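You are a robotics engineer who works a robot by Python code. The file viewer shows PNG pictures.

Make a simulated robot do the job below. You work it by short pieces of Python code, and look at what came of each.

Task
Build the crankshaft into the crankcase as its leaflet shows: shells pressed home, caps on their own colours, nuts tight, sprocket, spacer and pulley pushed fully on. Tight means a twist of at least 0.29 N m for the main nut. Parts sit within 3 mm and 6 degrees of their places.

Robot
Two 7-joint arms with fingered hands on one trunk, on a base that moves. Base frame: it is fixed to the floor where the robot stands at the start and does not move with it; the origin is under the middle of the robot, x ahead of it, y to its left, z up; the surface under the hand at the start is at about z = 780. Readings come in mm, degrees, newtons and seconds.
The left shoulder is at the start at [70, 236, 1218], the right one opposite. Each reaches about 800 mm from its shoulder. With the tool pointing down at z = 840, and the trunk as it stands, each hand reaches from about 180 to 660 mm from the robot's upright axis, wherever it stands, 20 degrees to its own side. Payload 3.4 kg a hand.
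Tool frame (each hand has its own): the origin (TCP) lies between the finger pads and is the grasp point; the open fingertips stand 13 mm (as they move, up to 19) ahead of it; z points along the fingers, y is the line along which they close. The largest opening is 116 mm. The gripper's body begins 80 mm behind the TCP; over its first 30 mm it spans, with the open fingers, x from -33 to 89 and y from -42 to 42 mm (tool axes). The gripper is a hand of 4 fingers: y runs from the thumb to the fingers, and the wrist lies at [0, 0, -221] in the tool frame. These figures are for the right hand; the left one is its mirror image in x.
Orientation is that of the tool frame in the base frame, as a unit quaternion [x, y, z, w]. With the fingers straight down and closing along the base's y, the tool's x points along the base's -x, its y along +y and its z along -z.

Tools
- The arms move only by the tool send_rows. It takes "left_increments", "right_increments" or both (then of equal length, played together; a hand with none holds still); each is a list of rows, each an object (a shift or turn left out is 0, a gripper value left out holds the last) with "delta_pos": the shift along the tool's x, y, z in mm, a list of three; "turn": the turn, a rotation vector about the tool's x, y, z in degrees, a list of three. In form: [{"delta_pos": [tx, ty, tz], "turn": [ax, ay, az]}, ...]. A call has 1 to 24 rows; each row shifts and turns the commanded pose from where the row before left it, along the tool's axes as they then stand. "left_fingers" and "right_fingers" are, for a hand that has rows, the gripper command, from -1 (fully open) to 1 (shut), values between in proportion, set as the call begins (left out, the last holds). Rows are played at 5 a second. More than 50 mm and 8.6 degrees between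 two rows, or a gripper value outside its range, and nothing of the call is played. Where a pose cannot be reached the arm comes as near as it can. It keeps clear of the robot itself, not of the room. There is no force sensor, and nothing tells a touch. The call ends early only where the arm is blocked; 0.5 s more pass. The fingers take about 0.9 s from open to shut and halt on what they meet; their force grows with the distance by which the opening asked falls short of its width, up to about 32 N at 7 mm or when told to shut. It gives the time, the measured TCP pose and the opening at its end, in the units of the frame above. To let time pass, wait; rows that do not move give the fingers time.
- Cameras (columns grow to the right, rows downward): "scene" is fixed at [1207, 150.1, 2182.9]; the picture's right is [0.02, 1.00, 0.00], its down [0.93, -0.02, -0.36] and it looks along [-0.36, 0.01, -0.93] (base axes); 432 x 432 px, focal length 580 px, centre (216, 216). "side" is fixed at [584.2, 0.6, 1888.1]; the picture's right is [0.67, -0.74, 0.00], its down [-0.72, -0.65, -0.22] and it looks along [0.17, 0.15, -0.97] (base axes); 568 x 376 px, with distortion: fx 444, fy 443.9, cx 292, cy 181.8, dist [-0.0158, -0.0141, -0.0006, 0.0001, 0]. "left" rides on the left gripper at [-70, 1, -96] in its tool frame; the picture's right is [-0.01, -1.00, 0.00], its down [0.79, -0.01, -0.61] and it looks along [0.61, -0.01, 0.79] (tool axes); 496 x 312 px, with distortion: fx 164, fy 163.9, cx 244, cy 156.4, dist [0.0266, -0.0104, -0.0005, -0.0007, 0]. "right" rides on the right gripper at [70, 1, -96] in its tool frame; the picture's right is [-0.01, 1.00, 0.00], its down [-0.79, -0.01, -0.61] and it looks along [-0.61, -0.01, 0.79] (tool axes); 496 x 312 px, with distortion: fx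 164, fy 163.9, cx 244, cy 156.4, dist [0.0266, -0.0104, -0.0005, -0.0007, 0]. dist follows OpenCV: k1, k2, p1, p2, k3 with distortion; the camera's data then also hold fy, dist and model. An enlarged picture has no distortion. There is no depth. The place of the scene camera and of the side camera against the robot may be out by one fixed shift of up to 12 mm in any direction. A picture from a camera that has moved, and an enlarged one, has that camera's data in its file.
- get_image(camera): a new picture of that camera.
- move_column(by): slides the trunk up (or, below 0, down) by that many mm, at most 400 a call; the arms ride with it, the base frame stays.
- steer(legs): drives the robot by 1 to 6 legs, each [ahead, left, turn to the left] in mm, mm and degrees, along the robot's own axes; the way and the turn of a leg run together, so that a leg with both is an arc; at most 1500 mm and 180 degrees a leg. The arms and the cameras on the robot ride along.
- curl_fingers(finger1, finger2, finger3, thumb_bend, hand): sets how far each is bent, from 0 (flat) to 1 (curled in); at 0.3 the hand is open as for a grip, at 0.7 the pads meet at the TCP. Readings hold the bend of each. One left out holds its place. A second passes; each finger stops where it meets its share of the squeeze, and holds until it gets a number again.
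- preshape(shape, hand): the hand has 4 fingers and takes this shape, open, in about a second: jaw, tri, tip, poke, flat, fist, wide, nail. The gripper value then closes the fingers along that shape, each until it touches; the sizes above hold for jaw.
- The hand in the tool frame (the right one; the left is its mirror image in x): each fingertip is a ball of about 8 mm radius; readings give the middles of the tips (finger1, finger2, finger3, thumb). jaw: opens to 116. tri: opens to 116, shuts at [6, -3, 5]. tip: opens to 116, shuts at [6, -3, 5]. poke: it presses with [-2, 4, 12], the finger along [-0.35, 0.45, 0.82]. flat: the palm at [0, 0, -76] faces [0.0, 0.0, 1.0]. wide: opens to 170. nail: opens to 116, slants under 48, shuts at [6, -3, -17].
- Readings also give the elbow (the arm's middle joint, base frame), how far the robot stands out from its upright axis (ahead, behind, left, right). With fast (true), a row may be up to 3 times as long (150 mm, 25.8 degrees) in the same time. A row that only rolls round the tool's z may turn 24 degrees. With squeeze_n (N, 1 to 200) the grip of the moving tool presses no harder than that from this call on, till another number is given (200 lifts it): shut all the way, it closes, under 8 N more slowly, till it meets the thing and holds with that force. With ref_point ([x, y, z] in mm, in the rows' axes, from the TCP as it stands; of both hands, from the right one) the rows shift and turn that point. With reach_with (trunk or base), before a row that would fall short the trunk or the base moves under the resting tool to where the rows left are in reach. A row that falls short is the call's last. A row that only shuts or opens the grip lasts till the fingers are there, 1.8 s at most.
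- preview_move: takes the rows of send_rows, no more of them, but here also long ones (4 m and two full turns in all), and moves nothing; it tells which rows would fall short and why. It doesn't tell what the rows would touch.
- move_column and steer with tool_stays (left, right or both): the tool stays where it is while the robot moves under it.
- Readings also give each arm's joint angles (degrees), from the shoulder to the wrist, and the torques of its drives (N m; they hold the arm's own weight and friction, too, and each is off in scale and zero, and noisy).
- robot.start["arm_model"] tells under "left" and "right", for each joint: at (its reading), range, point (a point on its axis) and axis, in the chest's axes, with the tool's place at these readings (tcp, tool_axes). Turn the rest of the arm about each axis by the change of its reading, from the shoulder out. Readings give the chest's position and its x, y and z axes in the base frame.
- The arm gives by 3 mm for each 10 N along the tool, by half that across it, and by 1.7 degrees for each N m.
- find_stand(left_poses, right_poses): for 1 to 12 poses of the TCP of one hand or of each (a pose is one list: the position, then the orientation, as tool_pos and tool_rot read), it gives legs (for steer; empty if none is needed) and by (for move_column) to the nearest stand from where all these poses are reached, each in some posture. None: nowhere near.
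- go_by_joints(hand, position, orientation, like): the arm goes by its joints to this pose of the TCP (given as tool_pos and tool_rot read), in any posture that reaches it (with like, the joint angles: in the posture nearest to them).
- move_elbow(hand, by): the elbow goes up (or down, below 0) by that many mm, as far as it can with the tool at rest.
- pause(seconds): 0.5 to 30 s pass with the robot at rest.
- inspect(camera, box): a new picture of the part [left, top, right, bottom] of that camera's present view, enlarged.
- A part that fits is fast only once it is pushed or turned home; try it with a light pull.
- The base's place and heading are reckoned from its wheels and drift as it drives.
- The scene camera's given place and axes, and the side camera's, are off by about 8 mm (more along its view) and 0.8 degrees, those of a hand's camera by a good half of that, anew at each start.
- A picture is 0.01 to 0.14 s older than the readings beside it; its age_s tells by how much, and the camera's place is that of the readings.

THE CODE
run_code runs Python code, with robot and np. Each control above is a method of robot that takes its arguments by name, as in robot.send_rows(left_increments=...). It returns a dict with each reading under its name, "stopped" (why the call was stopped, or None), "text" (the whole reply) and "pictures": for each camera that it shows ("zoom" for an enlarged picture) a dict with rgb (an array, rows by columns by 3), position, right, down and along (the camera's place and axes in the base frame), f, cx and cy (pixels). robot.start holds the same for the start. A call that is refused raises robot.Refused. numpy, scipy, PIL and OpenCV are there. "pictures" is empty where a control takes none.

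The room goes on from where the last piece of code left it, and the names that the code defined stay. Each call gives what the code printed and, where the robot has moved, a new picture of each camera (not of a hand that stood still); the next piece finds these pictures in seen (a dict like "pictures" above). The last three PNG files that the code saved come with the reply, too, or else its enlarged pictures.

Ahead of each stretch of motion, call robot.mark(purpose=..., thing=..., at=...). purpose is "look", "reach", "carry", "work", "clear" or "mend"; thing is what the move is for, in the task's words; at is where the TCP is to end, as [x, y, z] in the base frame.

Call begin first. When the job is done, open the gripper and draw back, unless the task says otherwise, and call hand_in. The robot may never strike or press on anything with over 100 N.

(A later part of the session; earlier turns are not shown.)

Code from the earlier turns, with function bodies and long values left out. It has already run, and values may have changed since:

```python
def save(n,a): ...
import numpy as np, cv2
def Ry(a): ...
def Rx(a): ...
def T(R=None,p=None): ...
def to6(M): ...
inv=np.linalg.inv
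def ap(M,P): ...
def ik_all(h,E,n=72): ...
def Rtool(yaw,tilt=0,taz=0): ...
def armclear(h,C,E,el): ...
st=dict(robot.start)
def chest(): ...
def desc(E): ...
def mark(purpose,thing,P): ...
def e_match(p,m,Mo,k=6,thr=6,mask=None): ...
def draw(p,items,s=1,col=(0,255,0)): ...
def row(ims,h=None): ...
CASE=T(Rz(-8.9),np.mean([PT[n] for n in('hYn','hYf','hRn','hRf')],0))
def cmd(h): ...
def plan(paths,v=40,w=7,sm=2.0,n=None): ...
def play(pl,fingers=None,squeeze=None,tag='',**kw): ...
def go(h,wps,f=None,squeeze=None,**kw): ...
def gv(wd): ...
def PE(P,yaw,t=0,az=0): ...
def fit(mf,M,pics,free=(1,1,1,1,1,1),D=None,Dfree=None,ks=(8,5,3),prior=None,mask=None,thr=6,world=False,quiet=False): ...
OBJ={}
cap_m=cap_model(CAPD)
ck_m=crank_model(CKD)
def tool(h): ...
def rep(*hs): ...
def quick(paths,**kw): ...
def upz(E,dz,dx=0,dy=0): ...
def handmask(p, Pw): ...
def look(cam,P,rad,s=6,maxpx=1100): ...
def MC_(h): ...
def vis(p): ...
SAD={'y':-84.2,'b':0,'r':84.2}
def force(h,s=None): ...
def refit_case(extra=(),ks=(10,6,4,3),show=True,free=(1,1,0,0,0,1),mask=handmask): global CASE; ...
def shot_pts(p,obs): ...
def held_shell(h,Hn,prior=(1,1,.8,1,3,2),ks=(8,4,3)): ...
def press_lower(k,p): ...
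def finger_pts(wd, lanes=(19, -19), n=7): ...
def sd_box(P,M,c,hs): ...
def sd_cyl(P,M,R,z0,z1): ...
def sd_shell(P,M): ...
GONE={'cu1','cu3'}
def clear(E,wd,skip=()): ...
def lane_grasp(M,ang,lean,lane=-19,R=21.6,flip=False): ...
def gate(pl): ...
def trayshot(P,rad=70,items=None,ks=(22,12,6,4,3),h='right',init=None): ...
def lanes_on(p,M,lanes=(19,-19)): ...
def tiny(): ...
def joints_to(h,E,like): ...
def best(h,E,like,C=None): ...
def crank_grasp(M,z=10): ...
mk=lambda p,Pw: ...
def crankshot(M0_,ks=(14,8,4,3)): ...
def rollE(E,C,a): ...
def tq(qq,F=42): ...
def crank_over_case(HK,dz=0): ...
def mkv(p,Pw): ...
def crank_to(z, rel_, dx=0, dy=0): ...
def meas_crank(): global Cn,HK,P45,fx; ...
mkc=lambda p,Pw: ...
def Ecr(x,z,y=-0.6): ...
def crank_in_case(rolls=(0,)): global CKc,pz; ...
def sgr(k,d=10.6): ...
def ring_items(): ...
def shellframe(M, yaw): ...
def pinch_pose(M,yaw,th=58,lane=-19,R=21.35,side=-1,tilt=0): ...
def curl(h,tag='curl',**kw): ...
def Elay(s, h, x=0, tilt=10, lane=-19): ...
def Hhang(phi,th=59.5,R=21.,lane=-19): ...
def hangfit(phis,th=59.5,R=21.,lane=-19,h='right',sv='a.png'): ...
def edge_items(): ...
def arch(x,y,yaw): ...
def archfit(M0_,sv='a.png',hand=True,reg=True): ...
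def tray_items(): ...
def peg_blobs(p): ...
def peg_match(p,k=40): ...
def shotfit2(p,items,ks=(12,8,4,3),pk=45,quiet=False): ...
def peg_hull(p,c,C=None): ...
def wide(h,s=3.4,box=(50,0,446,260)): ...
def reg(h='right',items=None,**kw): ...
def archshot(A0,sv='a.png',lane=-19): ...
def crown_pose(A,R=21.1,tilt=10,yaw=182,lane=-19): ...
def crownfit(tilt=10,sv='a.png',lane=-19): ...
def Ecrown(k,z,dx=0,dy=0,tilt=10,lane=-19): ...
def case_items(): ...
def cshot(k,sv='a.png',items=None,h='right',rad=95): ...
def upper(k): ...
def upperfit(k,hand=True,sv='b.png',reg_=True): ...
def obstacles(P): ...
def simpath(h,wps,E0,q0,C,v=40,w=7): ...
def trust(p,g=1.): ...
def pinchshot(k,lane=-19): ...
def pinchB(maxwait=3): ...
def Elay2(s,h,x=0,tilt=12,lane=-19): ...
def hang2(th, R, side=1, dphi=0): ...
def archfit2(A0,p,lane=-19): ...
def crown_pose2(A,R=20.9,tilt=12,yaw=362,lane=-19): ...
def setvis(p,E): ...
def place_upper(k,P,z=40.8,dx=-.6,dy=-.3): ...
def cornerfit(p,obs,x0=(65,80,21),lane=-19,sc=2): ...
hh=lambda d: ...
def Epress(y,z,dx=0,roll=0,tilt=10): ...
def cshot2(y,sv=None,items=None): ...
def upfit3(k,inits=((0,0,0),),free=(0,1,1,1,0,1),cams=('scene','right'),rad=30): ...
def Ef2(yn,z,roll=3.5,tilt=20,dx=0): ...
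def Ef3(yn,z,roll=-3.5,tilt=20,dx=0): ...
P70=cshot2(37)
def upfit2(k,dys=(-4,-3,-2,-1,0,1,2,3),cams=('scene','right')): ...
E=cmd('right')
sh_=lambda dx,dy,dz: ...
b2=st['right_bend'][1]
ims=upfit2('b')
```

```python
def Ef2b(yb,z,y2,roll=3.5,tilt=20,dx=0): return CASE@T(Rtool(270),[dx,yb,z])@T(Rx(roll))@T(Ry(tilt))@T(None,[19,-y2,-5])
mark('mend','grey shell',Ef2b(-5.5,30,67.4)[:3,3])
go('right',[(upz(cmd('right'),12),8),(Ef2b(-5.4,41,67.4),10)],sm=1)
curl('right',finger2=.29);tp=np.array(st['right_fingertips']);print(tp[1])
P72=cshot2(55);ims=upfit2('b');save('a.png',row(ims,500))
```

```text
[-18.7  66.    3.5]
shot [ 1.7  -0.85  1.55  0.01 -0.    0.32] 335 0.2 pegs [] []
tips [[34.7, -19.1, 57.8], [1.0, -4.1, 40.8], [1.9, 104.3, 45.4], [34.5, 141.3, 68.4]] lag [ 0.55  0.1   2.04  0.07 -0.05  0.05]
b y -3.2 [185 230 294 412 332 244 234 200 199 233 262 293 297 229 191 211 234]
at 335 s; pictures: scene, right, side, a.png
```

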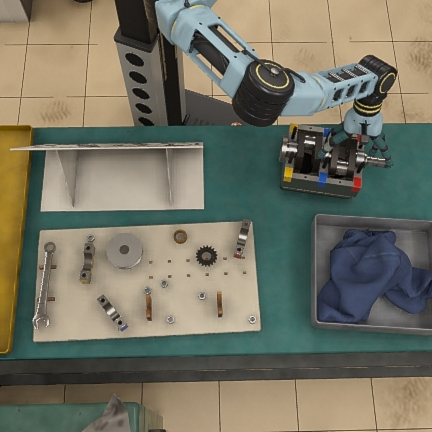

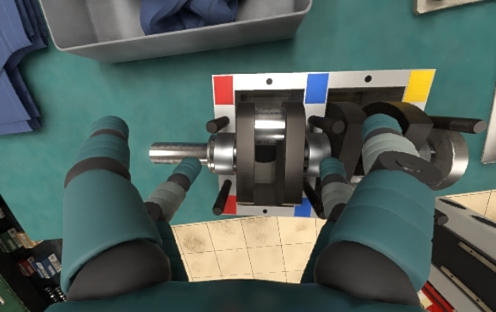

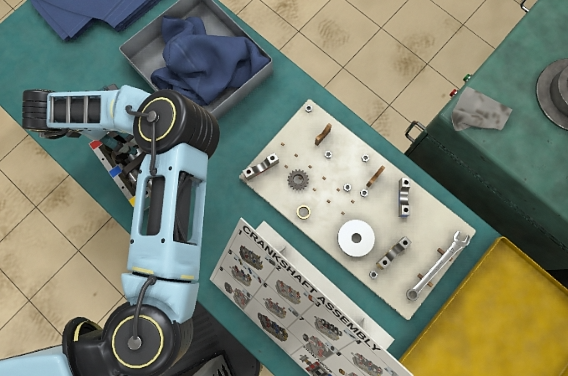

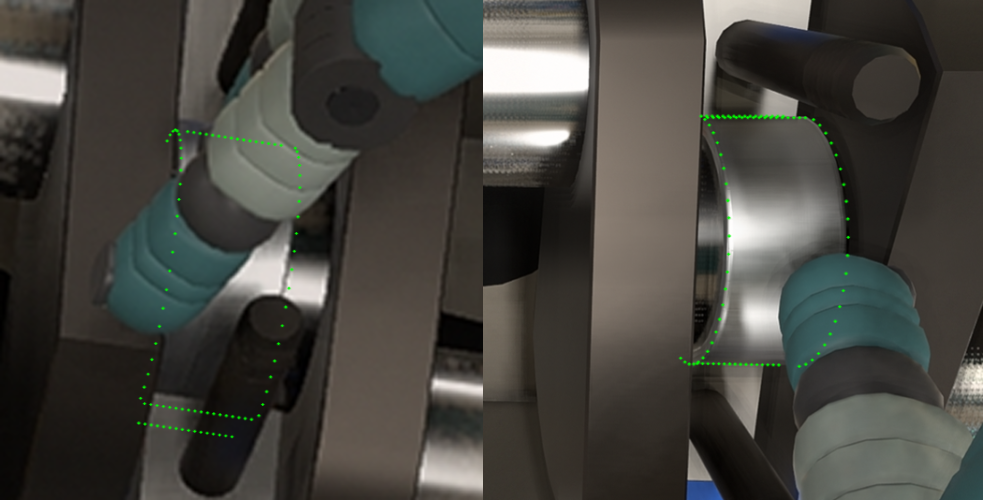

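```python
E=cmd('right')
go('right',[(sh_(-.8,-.6,-8),4),(sh_(-.8,-.6,-12.3),2)],sm=.5);print(force('right'),st['right_fingertips'][1],st['right_bend'])
P72=cshot2(55)
curl('right',finger2=round(st['right_bend'][1]+.03,3));print(force('right'),st['right_fingertips'][1],st['right_bend'])
P72=cshot2(55);ims=upfit2('b');save('a.png',row(ims,600))
```

```text
[-0.73  2.    2.08  0.32  0.19  0.11] [-19.1, 68.2, 4.0] [0.15, 0.28, 0.47, 0.11]
shot [ 2.74 -1.02  0.57 -0.45 -2.14 -0.08] 193 0.52 pegs [] []
tips [[34.6, -18.6, 47.4], [-0.0, -6.2, 30.8], [0.6, 104.4, 34.9], [33.9, 141.8, 56.2]] lag [ 1.25 -0.92  0.56 -0.47 -2.19 -0.35]
[-1.78 -1.71  4.41  0.01  0.24  0.03] [-18.7, 63.5, 6.3] [0.15, 0.32, 0.47, 0.11]
shot [ 1.83 -0.69  1.24 -0.01  0.    0.32] 317 0.25 pegs [] []
tips [[33.6, -20.5, 47.0], [0.8, -3.0, 27.5], [0.8, 102.7, 34.1], [33.5, 139.9, 56.7]] lag [ 0.73  0.91  0.84 -0.23 -0.15 -0.06]
b y -0.4 [183 197 217 197 197 199 230 327 378 350 272 269 244 203 166 197 221]
at 338 s; pictures: scene, right, side, a.png
```

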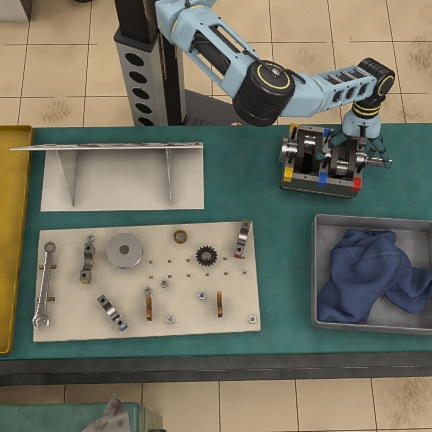

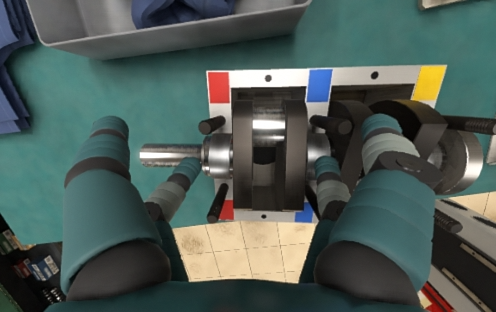

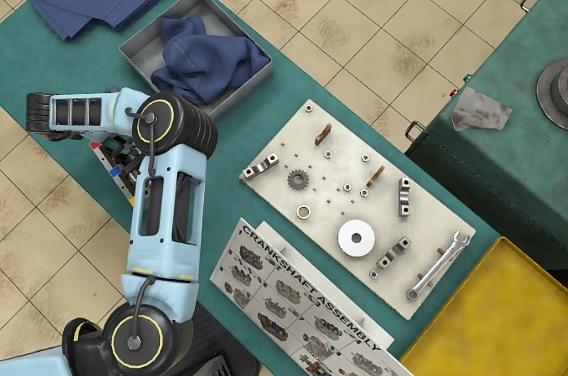

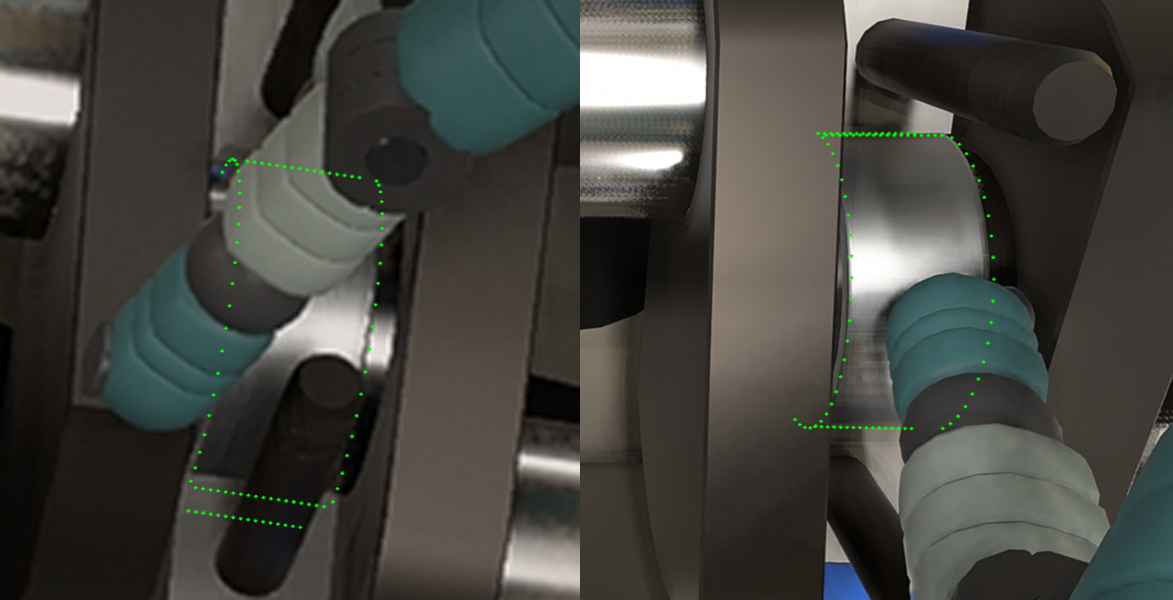

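```python
trust(P72,.8)
go('right',[(upz(cmd('right'),16),8),(Epress(44,52,tilt=20,roll=1),10)],sm=1)
curl('right',finger2=.485,finger3=.485);tp=np.array(st['right_fingertips']);print(tp[1:3])
yc=41.4+(tp[1,1]+tp[2,1])/2
mark('work','grey shells',Epress(yc,32,tilt=20)[:3,3])
go('right',[(Epress(yc,36,tilt=20),7),(Epress(yc,31,tilt=20),4),(Epress(yc,14,dx=2,tilt=20),4)],sm=.7);print(force('right'),st['right_fingertips'])
P73=cshot2(42);save('a.png',row(upfit2('b')+upfit2('r'),450))
```

```text
[[-19.3  41.4   5.8]
 [-19.4 -40.6   5.4]]
[-17.12   0.49  36.84   0.04   0.39   0.07] [[19.1, 79.9, -1.8], [-19.1, 40.3, 3.0], [-19.0, -39.8, 4.4], [19.1, -80.8, -2.4]]
shot [ 1.99 -1.09 -0.01 -0.06  0.    0.28] 351 0.24 pegs [] []
tips [[35.2, -36.9, 47.5], [0.6, 2.8, 30.9], [0.9, 83.0, 30.5], [34.6, 123.8, 49.9]] lag [  4.65  -1.28 -14.55   0.64  -0.91   0.11]
b y -0.4 [162 187 214 181 156 203 262 333 330 310 212 268 274 202 148 140 173]
r y -1.2 [118 163 218 218 219 260 357 375 351 231 196 160 219 254 205 150 239]
at 344 s; pictures: scene, right, side, a.png
```

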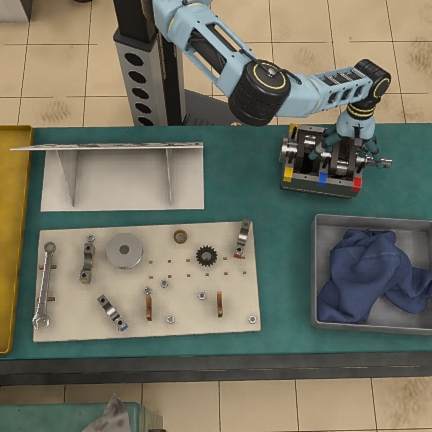

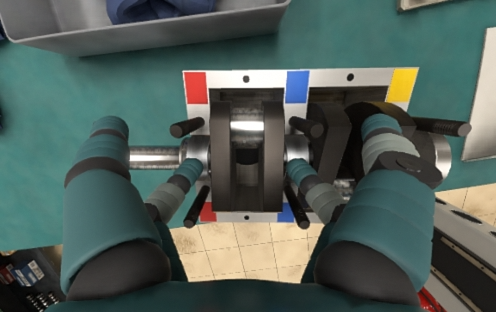

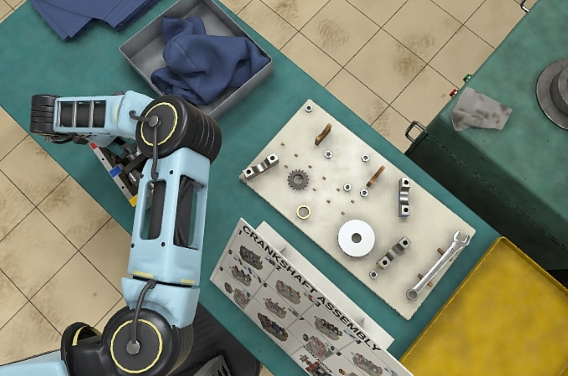

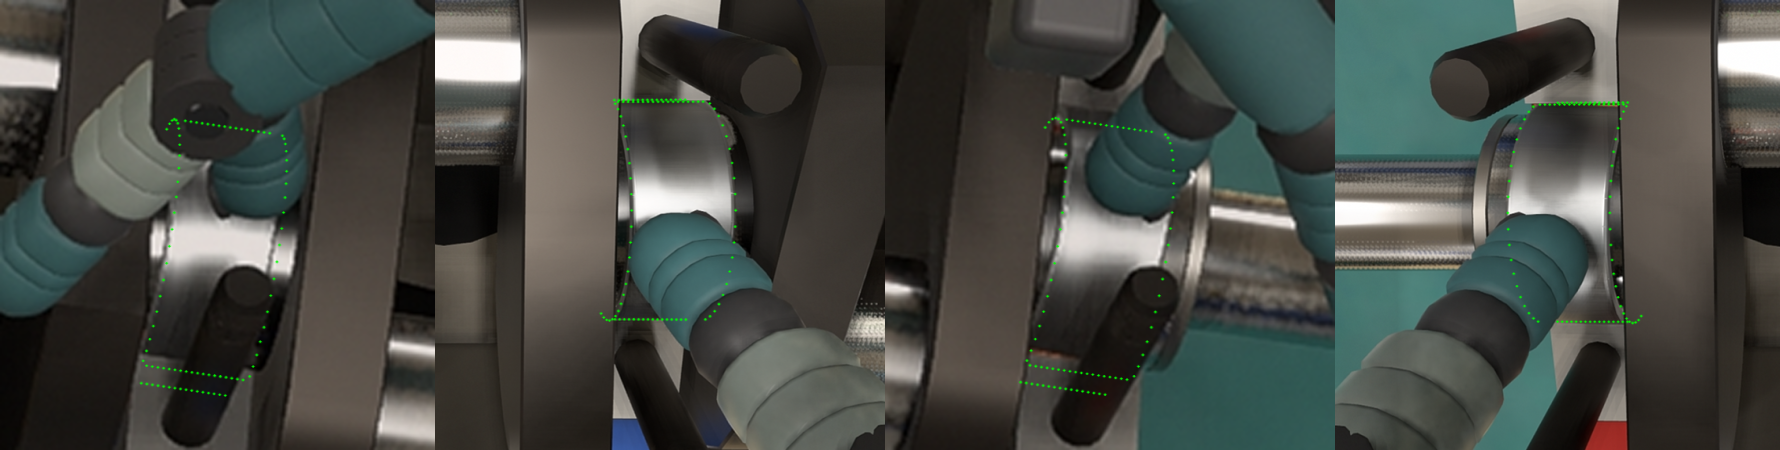

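```python
def capyaw(M,yaw):
    a=np.degrees(np.arctan2(M[1,1],M[0,1]));return a+180*np.round((yaw-a)/180)
def cap_pinch(M,yaw,tilt,off=19,h=10.8):
    return PE([M[0,3],M[1,3],790+h],capyaw(M,yaw))@T(None,[off,0,0])@T(Ry(tilt))@T(None,[19,0,-5])
def Eflip(x,h,tilt=0,y=345,yaw=265):
    # lane B's ball at bench place x along the strip, h over the bench
    return PE([760,y,780+h],yaw)@T(None,[x,0,0])@T(Ry(tilt))@T(None,[19,0,-5])
for k,yaw,t in(('ycap',265,10),('bcap',308,35),('rcap',253,10)):
    G=cap_pinch(OBJ[k],yaw,t);print(k,desc(G),clear(G,(44,30),skip=(k,)),np.linalg.norm(ap(G,[0,0,-221.5])-ap(chest(),[66.6,-236,0])).round())
G=cap_pinch(OBJ['ycap'],265,10)
q1=simpath('right',[upz(cmd('right'),60),PE([740,230,1010],262,14,-8),PE([820,-70,960],265,10,-5),upz(G,90),G],cmd('right'),st['right_joint angles'],chest())
q2=simpath('right',[upz(G,125),PE([820,150,935],265,5,-5),Eflip(45,110),Eflip(40,70),Eflip(-35,26)],G,q1,chest())
def Ecap(k,z,dx=0,dy=0): return CASE@T(Rtool(270),[dx,SAD[k]+dy,z+5])
q3=simpath('right',[upz(Eflip(-35,26),150),Ecap('y',90),Ecap('y',43)],Eflip(-35,26),q2,chest())
```

```text
ycap [ 824.76 -129.76  809.02] yaw 264.8 tilt 10.0 az -5 {'tray': 0.4, 'bcap': 18.2, 'pul': 24.5} 517.0
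bcap [935.99 -40.61 815.79] yaw 308.4 tilt 35.0 az 38 {'tray': 0.4, 'rest25': 17.4, 'n1': 46.9} 568.0
rcap [766.33 244.28 809.02] yaw 253.2 tilt 10.0 az -17 {'tray': 0.4, 'spr': 9.7, 'rest196': 82.1} 455.0
24 leaf 74 err 0.0 end [ 120  140 -133   65 -106   52  -77] [ 522. -128. 1178.] margin [50  3 14 21 48 31 95]
21 leaf 80 err 0.0 end [  88   56 -144   72  -67   38  -11] [ 663.  166. 1265.] margin [52  4  3 45 56 44 96]
13 leaf 178 err 0.0 end [ 114   55 -143  119  -93   55   47] [ 661.  164. 1344.] margin [ 47  73   0  23  71  51 125]
at 344 s; pictures: none, as the robot has not moved
```

```python
G=cap_pinch(OBJ['ycap'],265,10);E0=cmd('right');q0=st['right_joint angles'];print(q0)
s=ik_all('right',inv(chest())@G,72);cl=np.array([armclear('right',chest(),G,x[7:]) for x in s])
for x,c in sorted(zip(s.tolist(),cl),key=lambda t:-t[1])[:40:5]: print(np.round(x[:7]).astype(int),np.round(ap(chest(),x[7:])),round(c))
for nm,mid in(('far',[PE([800,300,1010],262,8,-8),PE([870,0,960],265,10,-5)]),('near',[PE([700,250,1000],262,14,-8),PE([780,-50,930],265,10,-5)]),('low',[PE([760,330,980],262,8,-8),PE([830,100,900],265,5,-5),PE([830,-100,890],265,10,-5)]),('vert',[PE([760,330,1000],262,0,-8),PE([830,100,930],265,0,-5),PE([830,-100,900],265,0,-5)])):
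    print(nm,end=' ');simpath('right',[upz(E0,60)]+mid+[upz(G,70),G],E0,q0,chest())
for t in(0,5):
    G0=cap_pinch(OBJ['ycap'],265,t);print(t,clear(G0,(44,30),skip=('ycap',)),end=' ');simpath('right',[upz(E0,60),PE([760,330,1000],262,0,-8),PE([830,100,930],265,0,-5),upz(G0,80),G0],E0,q0,chest())
```

```text
[90.2, 35.9, -116.1, 88.9, -104.2, 76.9, 46.2]
[ 105   85  146   65 -126  -26   30] [ 659.    2. 1273.] 154
[ -45   93  -60   65   47   24 -146] [ 656.   -8. 1276.] 153
[ 49  52 145  65 -65 -58  26] [ 647.  102. 1174.] 120
[ 106  128 -145   65  -83   38  -76] [ 558. -125. 1229.] 107
[ 111  132 -141   65   88  -43  104] [ 544. -129. 1212.] 96
[ 113  134 -139   65  -96   45  -76] [ 537. -129. 1203.] 90
[ 116  137 -137   65   80  -48  104] [ 531. -129. 1193.] 83
[ 119  139 -134   65 -104   50  -77] [ 525. -128. 1184.] 77
far 25 leaf 80 err 0.0 end [ 117  138 -136   65 -102   49  -76] [ 528. -130. 1188.] margin [53  8 11 40 58 34 96]
near 23 leaf 82 err 0.0 end [ 117  137 -136   65 -101   48  -76] [ 529. -130. 1191.] margin [53  2 11 15 45 31 96]
low 24 leaf 96 err 0.0 end [ 111  132 -141   65  -92   43  -75] [ 544. -130. 1212.] margin [59 12  6 41 60 34 97]
vert 25 leaf 92 err 0.0 end [ 112  134 -140   65  -94   44  -75] [ 540. -130. 1207.] margin [58 12  7 43 60 34 97]
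0 {'tray': 0.9, 'bcap': 13.1, 'pul': 27.6} 24 leaf 107 err 0.0 end [ 122  126 -146   50  -85   56  -85] [ 573. -100. 1195.] margin [48 18  1 43 60 34 87]
5 {'tray': 0.7, 'bcap': 15.8, 'pul': 26.2} 24 leaf 101 err 0.0 end [ 116  130 -142   58  -90   50  -80] [ 556. -117. 1202.] margin [54 14  5 43 60 34 92]
at 344 s; pictures: none, as the robot has not moved
```

```python
G=cap_pinch(OBJ['ycap'],265,0)
pl=quick({'right':[(upz(E0,25),10),(upz(E0,75),20),(PE([760,330,1000],262,0,-8),45),(PE([830,100,930],265,0,-5),45),(upz(G,80),40),(upz(G,36),22)]});assert gate(pl)
mark('clear','grey shells',upz(E0,70)[:3,3]);play({'right':pl['right'][:5]},tag='up')
mark('reach','yellow cap',G[:3,3]);play({'right':pl['right'][5:]},{'right':gv(32)},squeeze=30,tag='to ycap');rep('right');print(st['right_fingertips'])
P74=reg(ks=(18,10,6,4,3))
def capfit(k,P): 
    M=fit(cap_m,OBJ[k],[P],(1,1,0,0,0,1),ks=(6,4,3),prior=[2,2,1,1,1,2],quiet=True);print('cap change',to6(inv(OBJ[k])@M));return M
M=capfit('ycap',P74);print(to6(inv(G)@vis(P74)))
fx=refit_case(show=False)
ims=[]
for k in 'ybr': ims+=upfit2(k,cams=('scene','side'))
save('a.png',np.vstack([row(ims[0::2],450),row(ims[1::2],450)]) if row(ims[0::2],450).shape==row(ims[1::2],450).shape else np.vstack([cv2.resize(row(ims[i::2],450),(1350,450)) for i in(0,1)]))
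```

```text
right 27 rows; min leaf 130 max err 0.0 end [ 111  127 -137   59  -85   58  -81] [ 565. -117. 1221.] margin [59 18 10 42 59 32 91]
right [ 827.63 -128.31  839.77] yaw 265.1 tilt 0.1 az 82 w 32.2 q [ 112  129 -135   59  -88   60  -82] elbow [ 565. -115. 1215.] leaf 126 lag [ 1.57 -1.7   2.03  0.07  0.   -0.25] t 351.0 cz 1290.2
[[18.6, 25.2, 5.0], [-18.3, 24.2, 4.6], [-19.0, -23.6, 4.9], [18.6, -24.1, 5.2]]
shot [-0.85  1.89  0.54 -0.11 -0.14 -0.01] 283 0.45 pegs ['h0', 'g1'] [ 0.1 -2.4  1.2 -1. ]
[ 826.62 -130.12  839.23] yaw 265.1 tilt 0.1 az -165 | read [ 827.63 -128.31  839.77] yaw 265.1 tilt 0.1 az 82 | cmd [ 825.91 -129.87  841.8 ] yaw 264.8 tilt 0.0 az -104
cap change [-0.03 -0.1  -0.    0.   -0.    0.06]
[  0.73   0.19 -33.43  -0.05  -0.13  -0.26]
  fit [-2.48 -0.59  0.25] sd [0.03 0.03 0.02] n [298, 298] med [0.19, 0.13]
case [546.14 462.21 900.08   0.     0.    -9.97]
y y 1.8 [181 255 266 206 213 233 301 342 314 368 500 590 479 348 261 230 233]
b y -0.8 [124 156 211 263 279 291 447 563 445 304 219 216 245 247 246 206 210]
r y -0.6 [115 131 158 174 154 228 386 446 393 225 183 225 214 243 230 190 204]
at 351 s; pictures: scene, right, left, side, a.png
```

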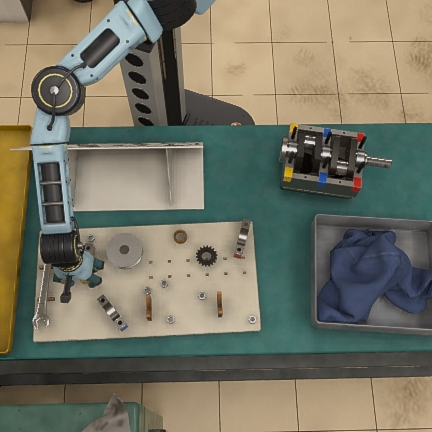

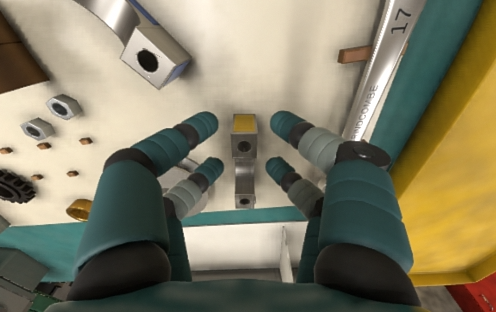

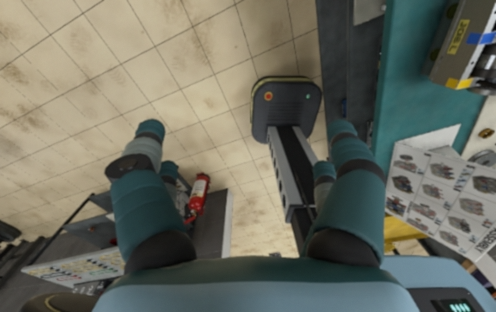

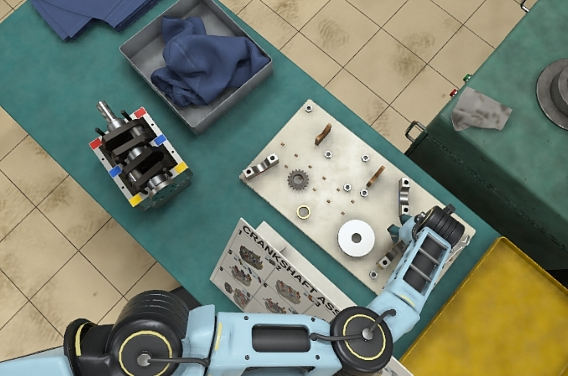

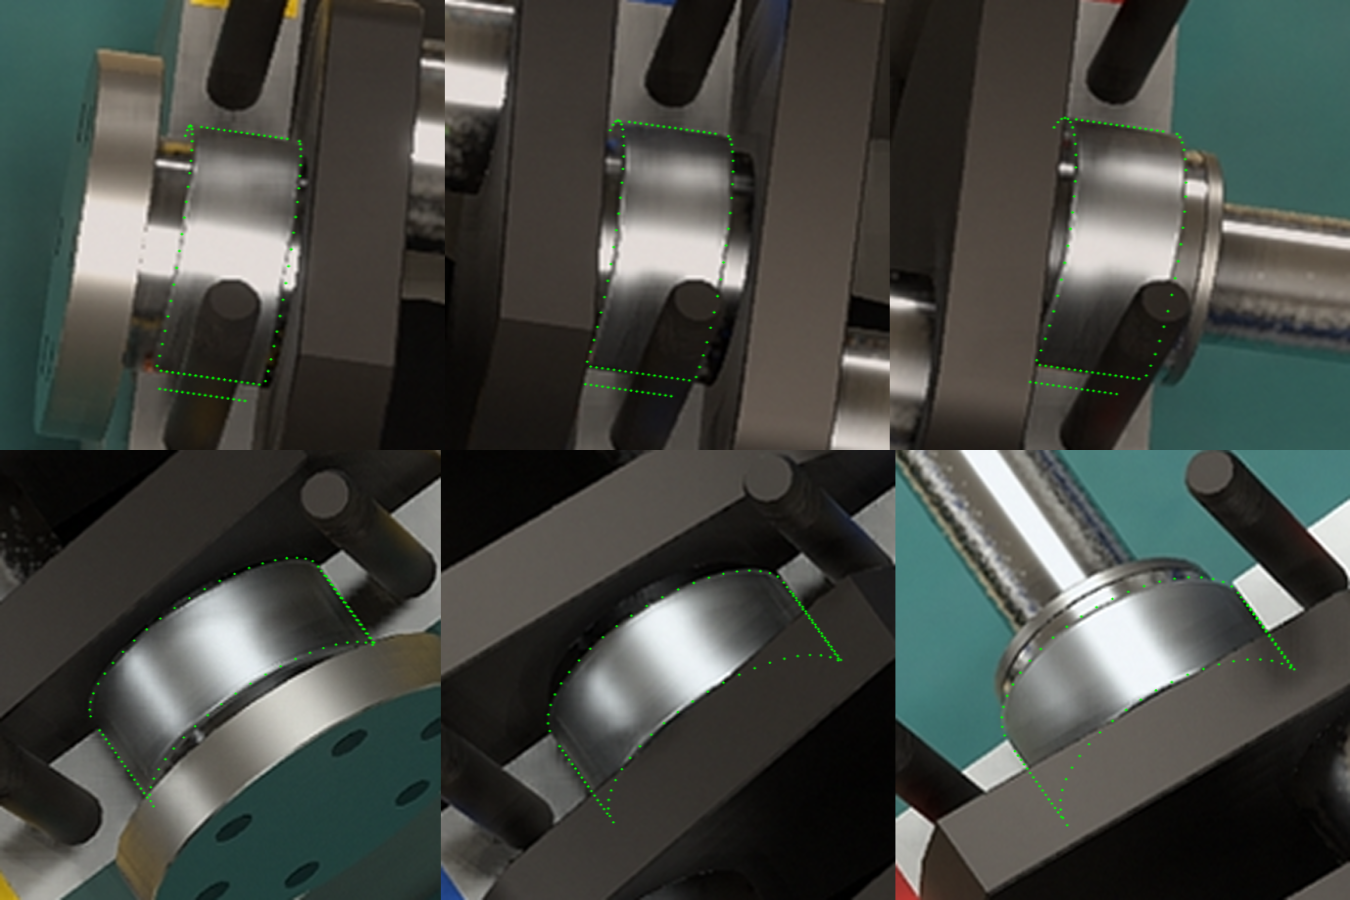

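```python
pts=ap(CASE,[[0,-115,0],[0,170,0],[80,0,0],[-80,0,0]]);fx=[look(c,pts,12) for c in('scene','side')]
CKc=fit(ck_m,CASE,fx,ks=(6,4,3),prior=[2,2,2,1,10,1]);print('crank',to6(inv(CASE)@CKc))
Mb=capfit('bcap',P74);OBJ['bcap']=Mb;OBJ['ycap']=M
trust(P74,.7);E0=cmd('right')
for t in(25,30,35,40):
    G=cap_pinch(OBJ['bcap'],308,t,h=11.4);print(t,np.linalg.norm(ap(G,[0,0,-221.5])-ap(chest(),[66.6,-236,0])).round(),end=' ');simpath('right',[upz(E0,35),upz(G,60),G],E0,st['right_joint angles'],chest())
G=PE([Mb[0,3],Mb[1,3],800.8],capyaw(Mb,308))@T(None,[-19,0,0])@T(None,[-19,0,-5]);print('lane A',np.linalg.norm(ap(G,[0,0,-221.5])-ap(chest(),[66.6,-236,0])).round(),clear(G,32,skip=('bcap',)));tiny()
```

```text
fit [-0.1  -0.58 -0.66 -0.    0.8   0.01] sd [0.08 0.07 0.17 0.07 0.43 0.03] n [261, 241] med [0.55, 0.53]
crank [-0.1  -0.58 -0.66 -0.    0.8   0.01]
cap change [ 0.03  0.08  0.    0.    0.   -0.04]
25 570.0 12 leaf 92 err 0.0 end [ 148  126 -145   33  -82   48 -147] [ 598.  -47. 1154.] margin [22 17  2 31 75 54 25]
30 566.0 12 leaf 79 err 0.0 end [ 145  130 -139   37  -81   46 -151] [ 584.  -58. 1146.] margin [25 15  8 35 75 54 21]
35 564.0 13 leaf 66 err 0.0 end [ 145  133 -134   39  -79   44 -156] [ 571.  -63. 1137.] margin [25 12 13 37 75 54 16]
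40 564.0 13 leaf 51 err 0.0 end [ 146  137 -129   39  -77   44 -163] [ 561.  -64. 1127.] margin [24  8 15 37 74 55  9]
lane A 574.0 {'tray': 0.9, 'ycap': 38.3, 'pul': 42.1}
at 351 s; pictures: z.png
```

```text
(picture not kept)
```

```python
G=cap_pinch(OBJ['bcap'],308,25,h=11.4)
pl=quick({'right':[(upz(E0,30),14),(upz(G,62),25),(upz(G,30),16)]});assert gate(pl)
mark('reach','blue cap',G[:3,3]);play(pl,tag='to bcap');rep('right')
P75=reg(ks=(18,10,6,4,3));M=capfit('bcap',P75);print(to6(inv(upz(G,30))@vis(P75)));save('a.png',cv2.resize(draw(P75,tray_items()),None,fx=.6,fy=.6))
```

```text
right 14 rows; min leaf 107 max err 0.0 end [ 135  126 -138   45  -82   48 -139] [ 588.  -73. 1171.] margin [35 17  9 43 75 54 33]
right [937.4  -37.66 842.31] yaw 308.4 tilt 25.4 az 39 w 32.2 q [ 137  127 -136   44  -85   49 -140] elbow [ 586.  -68. 1168.] leaf 104 lag [-0.24 -1.49  1.7   0.06  0.4   0.14] t 354.3 cz 1292.3
shot [-0.71  1.8  -1.93 -0.18  0.01 -0.27] 194 0.39 pegs ['h1', 'g1'] [ 1.4 -0.4 -0.2 -0.4]
[937.37 -39.98 843.75] yaw 308.6 tilt 25.4 az 38 | read [937.4  -37.66 842.31] yaw 308.4 tilt 25.4 az 39 | cmd [937.94 -39.14 843.96] yaw 308.5 tilt 25.0 az 38
cap change [-0.01  0.05  0.    0.   -0.    0.18]
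[-0.97  0.31 -0.21 -0.12  0.42 -0.12]
at 354 s; pictures: scene, right, side, a.png
```

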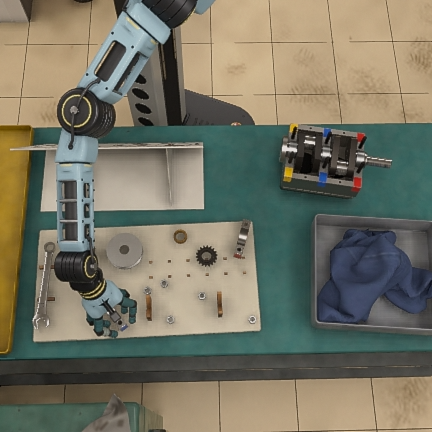

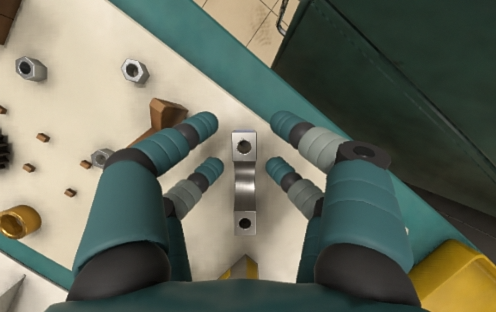

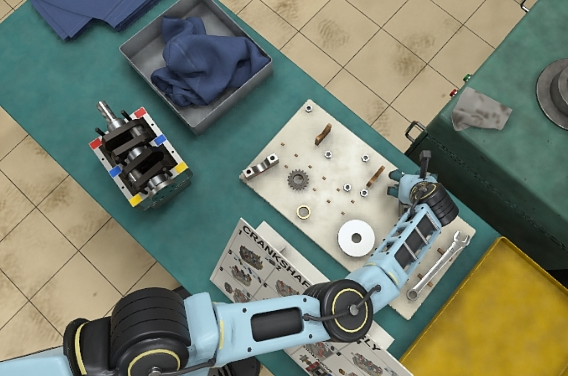

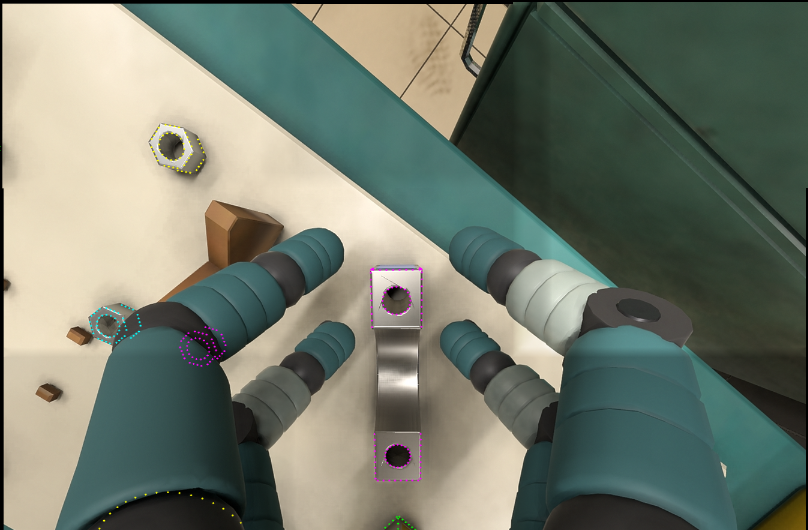

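```python
trust(P75,.6);OBJ['bcap']=M;G=cap_pinch(M,308,25,h=11.4)
pl=plan({'right':[(upz(G,10),9),(G,5)]},sm=.8);assert gate(pl);play(pl,squeeze=14);rep('right')
P76=reg();print('ball',ap(inv(M)@vis(P76),[-19,0,5]),force('right'))
curl('right',finger2=.7,finger3=.7);print(st['right_fingertips'])
E0=cmd('right');mark('carry','blue cap',Ecap('b',45)[:3,3])
go('right',[(upz(E0,88),11)],sm=1.5);rep('right');print(st['right_fingertips'],force('right'))
p=look('right',ap(tool('right'),[-25,0,25]),60,6,700);fx=[look(c,ap(tool('right'),[-19,0,30]),70) for c in('scene','side')]
save('a.png',row([p['rgb']]+[q['rgb'] for q in fx],560))
```

```text
right [939.55 -37.25 811.76] yaw 308.3 tilt 25.4 az 38 w 32.2 q [ 153  128 -139   31  -91   50 -149] elbow [ 598.  -37. 1146.] leaf 86 lag [ 1.29 -0.64  3.03  0.03  0.4  -0.02] t 356.0 cz 1292.1
shot [-0.96  1.41 -0.42  0.02  0.01 -0.02] 187 0.47 pegs ['h1'] [-3.1 -1. ]
[939.6  -39.01 811.72] yaw 308.4 tilt 25.4 az 38 | read [939.55 -37.25 811.76] yaw 308.3 tilt 25.4 az 38 | cmd [938.03 -39.27 813.96] yaw 308.3 tilt 25.0 az 38
ball [20.61  0.88 26.45] [ 1.16  0.96  0.59  0.19 -0.09 -0.02]
[[18.6, 25.2, 5.0], [-19.1, 17.5, 6.7], [-19.0, -16.5, 7.5], [18.6, -24.1, 5.2]]
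right [939.79 -38.44 901.46] yaw 308.4 tilt 24.9 az 39 w 33.7 q [ 129  130 -122   57  -93   57 -131] elbow [ 572.  -92. 1183.] leaf 123 lag [ 1.51  0.44  1.26  0.29 -0.07 -0.04] t 360.0 cz 1290.3
[[18.6, 25.2, 5.0], [-18.7, 14.0, 8.1], [-18.9, -10.1, 7.7], [18.6, -24.1, 5.2]] [ 0.74 -0.21 -2.48  0.1  -0.04  0.03]
at 360 s; pictures: scene, right, side, a.png
```

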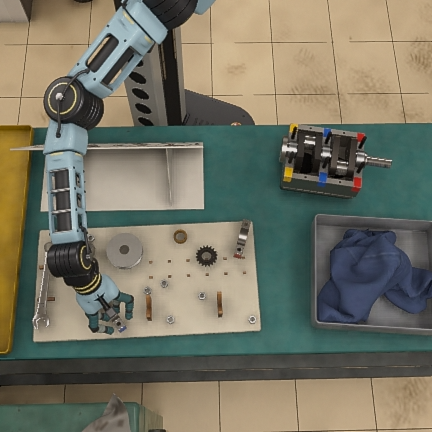

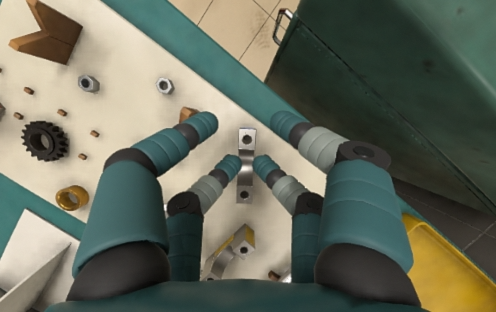

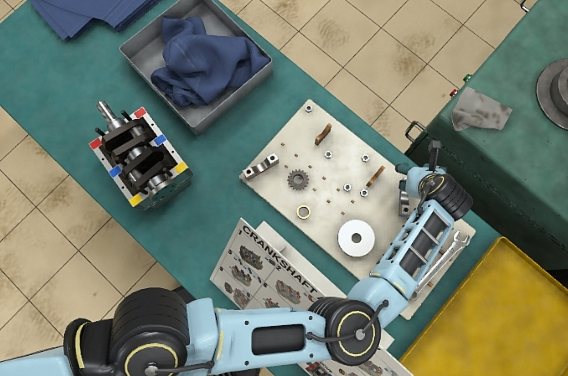

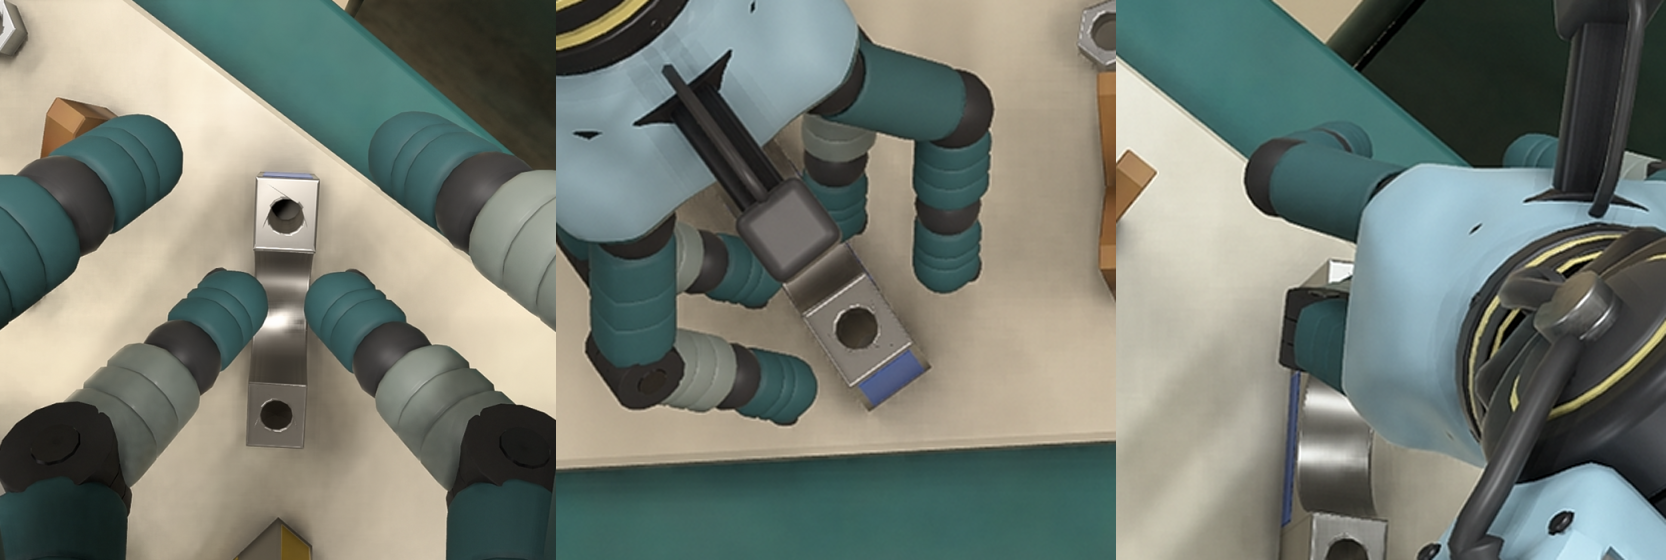

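```python
def capfind(k,pics,ds=(0,8,16,24),base=None):
    B=OBJ[k] if base is None else base;res=[]
    for d in ds:
        M=fit(cap_m,B@T(None,[d,0,0]),pics,(1,1,0,0,0,1),ks=(16,10,6,3),prior=[8,4,1,1,1,6],quiet=True,mask=handmask);res.append((sum(len(e_match(q,cap_m,M,1.5,6,handmask)[0]) for q in pics),M))
    n,M=max(res,key=lambda x:x[0]);print([r[0] for r in res],to6(inv(B)@M),M[:3,3]);return M
GONE.add('bcap');P77=reg(ks=(18,10,6,4,3));GONE.discard('bcap')
M=capfind('bcap',[p,fx[0]]);OBJ['bcap']=M
save('a.png',row([draw(p,[(cap_m,M)]),draw(fx[0],[(cap_m,M)],2)],500))
S=ap(chest(),[66.6,-236,0])
for dz in(0,-30,-50):
  for nm,G in(('B far',cap_pinch(M,308,25,h=11.4)),('A near',PE([M[0,3],M[1,3],800.8],capyaw(M,308))@T(None,[-38,0,-5])),('B near, yaw 128',cap_pinch(M,128,0))):
    print(dz,nm,np.linalg.norm(ap(G,[0,0,-221.5])-S-[0,0,dz]).round(),end=' ');simpath('right',[upz(G,50),G],cmd('right'),st['right_joint angles'],upz(chest(),dz))
```

```text
shot [-1.38  0.69 -0.5  -0.2  -0.04 -0.12] 205 0.28 pegs ['h2', 'g2', 'h3'] [-0.  -0.2  0.   0.4  1.4  0.8]
[939.08 -39.88 901.33] yaw 308.5 tilt 24.9 az 39 | read [939.79 -38.44 901.46] yaw 308.4 tilt 24.9 az 39 | cmd [938.03 -39.27 901.96] yaw 308.3 tilt 25.0 az 38
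[158, 45, 56, 35] [ 0.56  1.7   0.   -0.   -0.    3.26] [912.76 -61.4  825.6 ]
0 B far 569.0 5 leaf 84 err 0.0 end [ 150  128 -138   34  -93   49 -142] [ 593.  -44. 1145.] margin [20 17  9 32 70 59 30]
0 A near 574.0 7 leaf 105 err 0.0 end [ 153  123 -147   29 -107   66 -130] [ 611.  -31. 1158.] margin [17 17  0 27 57 49 42]
0 B near, yaw 128 574.0 29 leaf 116 err 90.2 end [ -62   96  -38   57 -159  -34 -159] [ 665.    9. 1274.] margin [ 4 15 15 44  5 49  2]
-30 B far 555.0 5 leaf 67 err 0.0 end [ 140  129 -133   46  -94   51 -134] [ 582.  -69. 1127.] margin [30 16 14 44 69 56 38]
-30 A near 560.0 7 leaf 99 err 0.0 end [ 136  121 -144   42  -96   66 -124] [ 605.  -62. 1154.] margin [34 17  3 40 67 46 46]
-30 B near, yaw 128 560.0 29 leaf 105 err 91.7 end [ -65   97  -36   53 -162  -40 -155] [ 667.   15. 1245.] margin [ 1 16 23 41  1 48  2]
-50 B far 547.0 5 leaf 57 err 0.0 end [ 135  130 -129   51  -94   52 -130] [ 577.  -81. 1116.] margin [35 16 18 49 69 54 42]
-50 A near 552.0 7 leaf 91 err 0.0 end [ 129  121 -138   47  -95   68 -121] [ 601.  -74. 1146.] margin [41 16  9 45 68 44 48]
-50 B near, yaw 128 552.0 29 leaf 94 err 94.3 end [ -64   97  -37   50 -164  -44 -152] [ 668.   16. 1226.] margin [ 2 16 28 45  0 46  4]
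at 360 s; pictures: a.png
```

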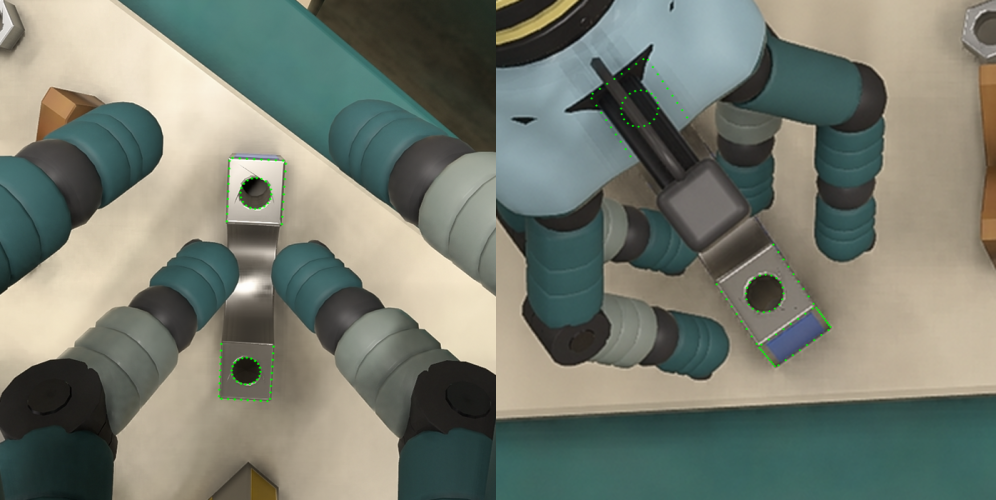

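```python
trust(P77,.6);G=cap_pinch(M,308,25,h=13.2)
mark('mend','blue cap',G[:3,3])
pl=plan({'right':[(upz(G,55),12),(upz(G,12),14),(G,5)]},sm=.8);assert gate(pl);play(pl,{'right':gv(32)},squeeze=200);rep('right')
P78=reg();print('ball',ap(inv(M)@vis(P78),[-19,0,5]),force('right'),st['right_fingertips'])
curl('right',finger2=.7,finger3=.7);print(st['right_fingertips'],st['right_bend'],force('right'))
p=look('right',ap(tool('right'),[-19,0,5]),45,6,700);save('a.png',p['rgb'])
```

```text
right [940.52 -40.51 816.3 ] yaw 304.9 tilt 25.0 az 35 w 31.8 q [ 150  128 -136   34  -94   50 -142] elbow [ 591.  -43. 1148.] leaf 86 lag [ 0.79 -1.16 -0.23  0.06 -0.01  0.18] t 362.2 cz 1290.8
shot [-0.77  1.57 -0.1  -0.17 -0.13 -0.12] 196 0.46 pegs ['h1'] [3.2 1.1]
[940.81 -42.22 816.07] yaw 305.0 tilt 24.9 az 35 | read [940.52 -40.51 816.3 ] yaw 304.9 tilt 25.0 az 35 | cmd [940.68 -41.82 815.76] yaw 305.0 tilt 25.0 az 35
ball [18.96  0.48 21.96] [ 1.26  1.29  2.86  0.25 -0.05  0.01] [[19.5, 24.0, 5.2], [-19.5, 24.3, 4.9], [-19.0, -23.9, 4.9], [18.6, -24.1, 5.2]]
[[19.5, 24.0, 5.2], [-19.0, 16.3, 8.2], [-19.2, -15.7, 8.2], [18.6, -24.1, 5.2]] [0.59, 0.64, 0.64, 0.59] [ 0.53 -0.4   2.36 -0.   -0.06  0.04]
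at 363 s; pictures: scene, right, side, a.png
```

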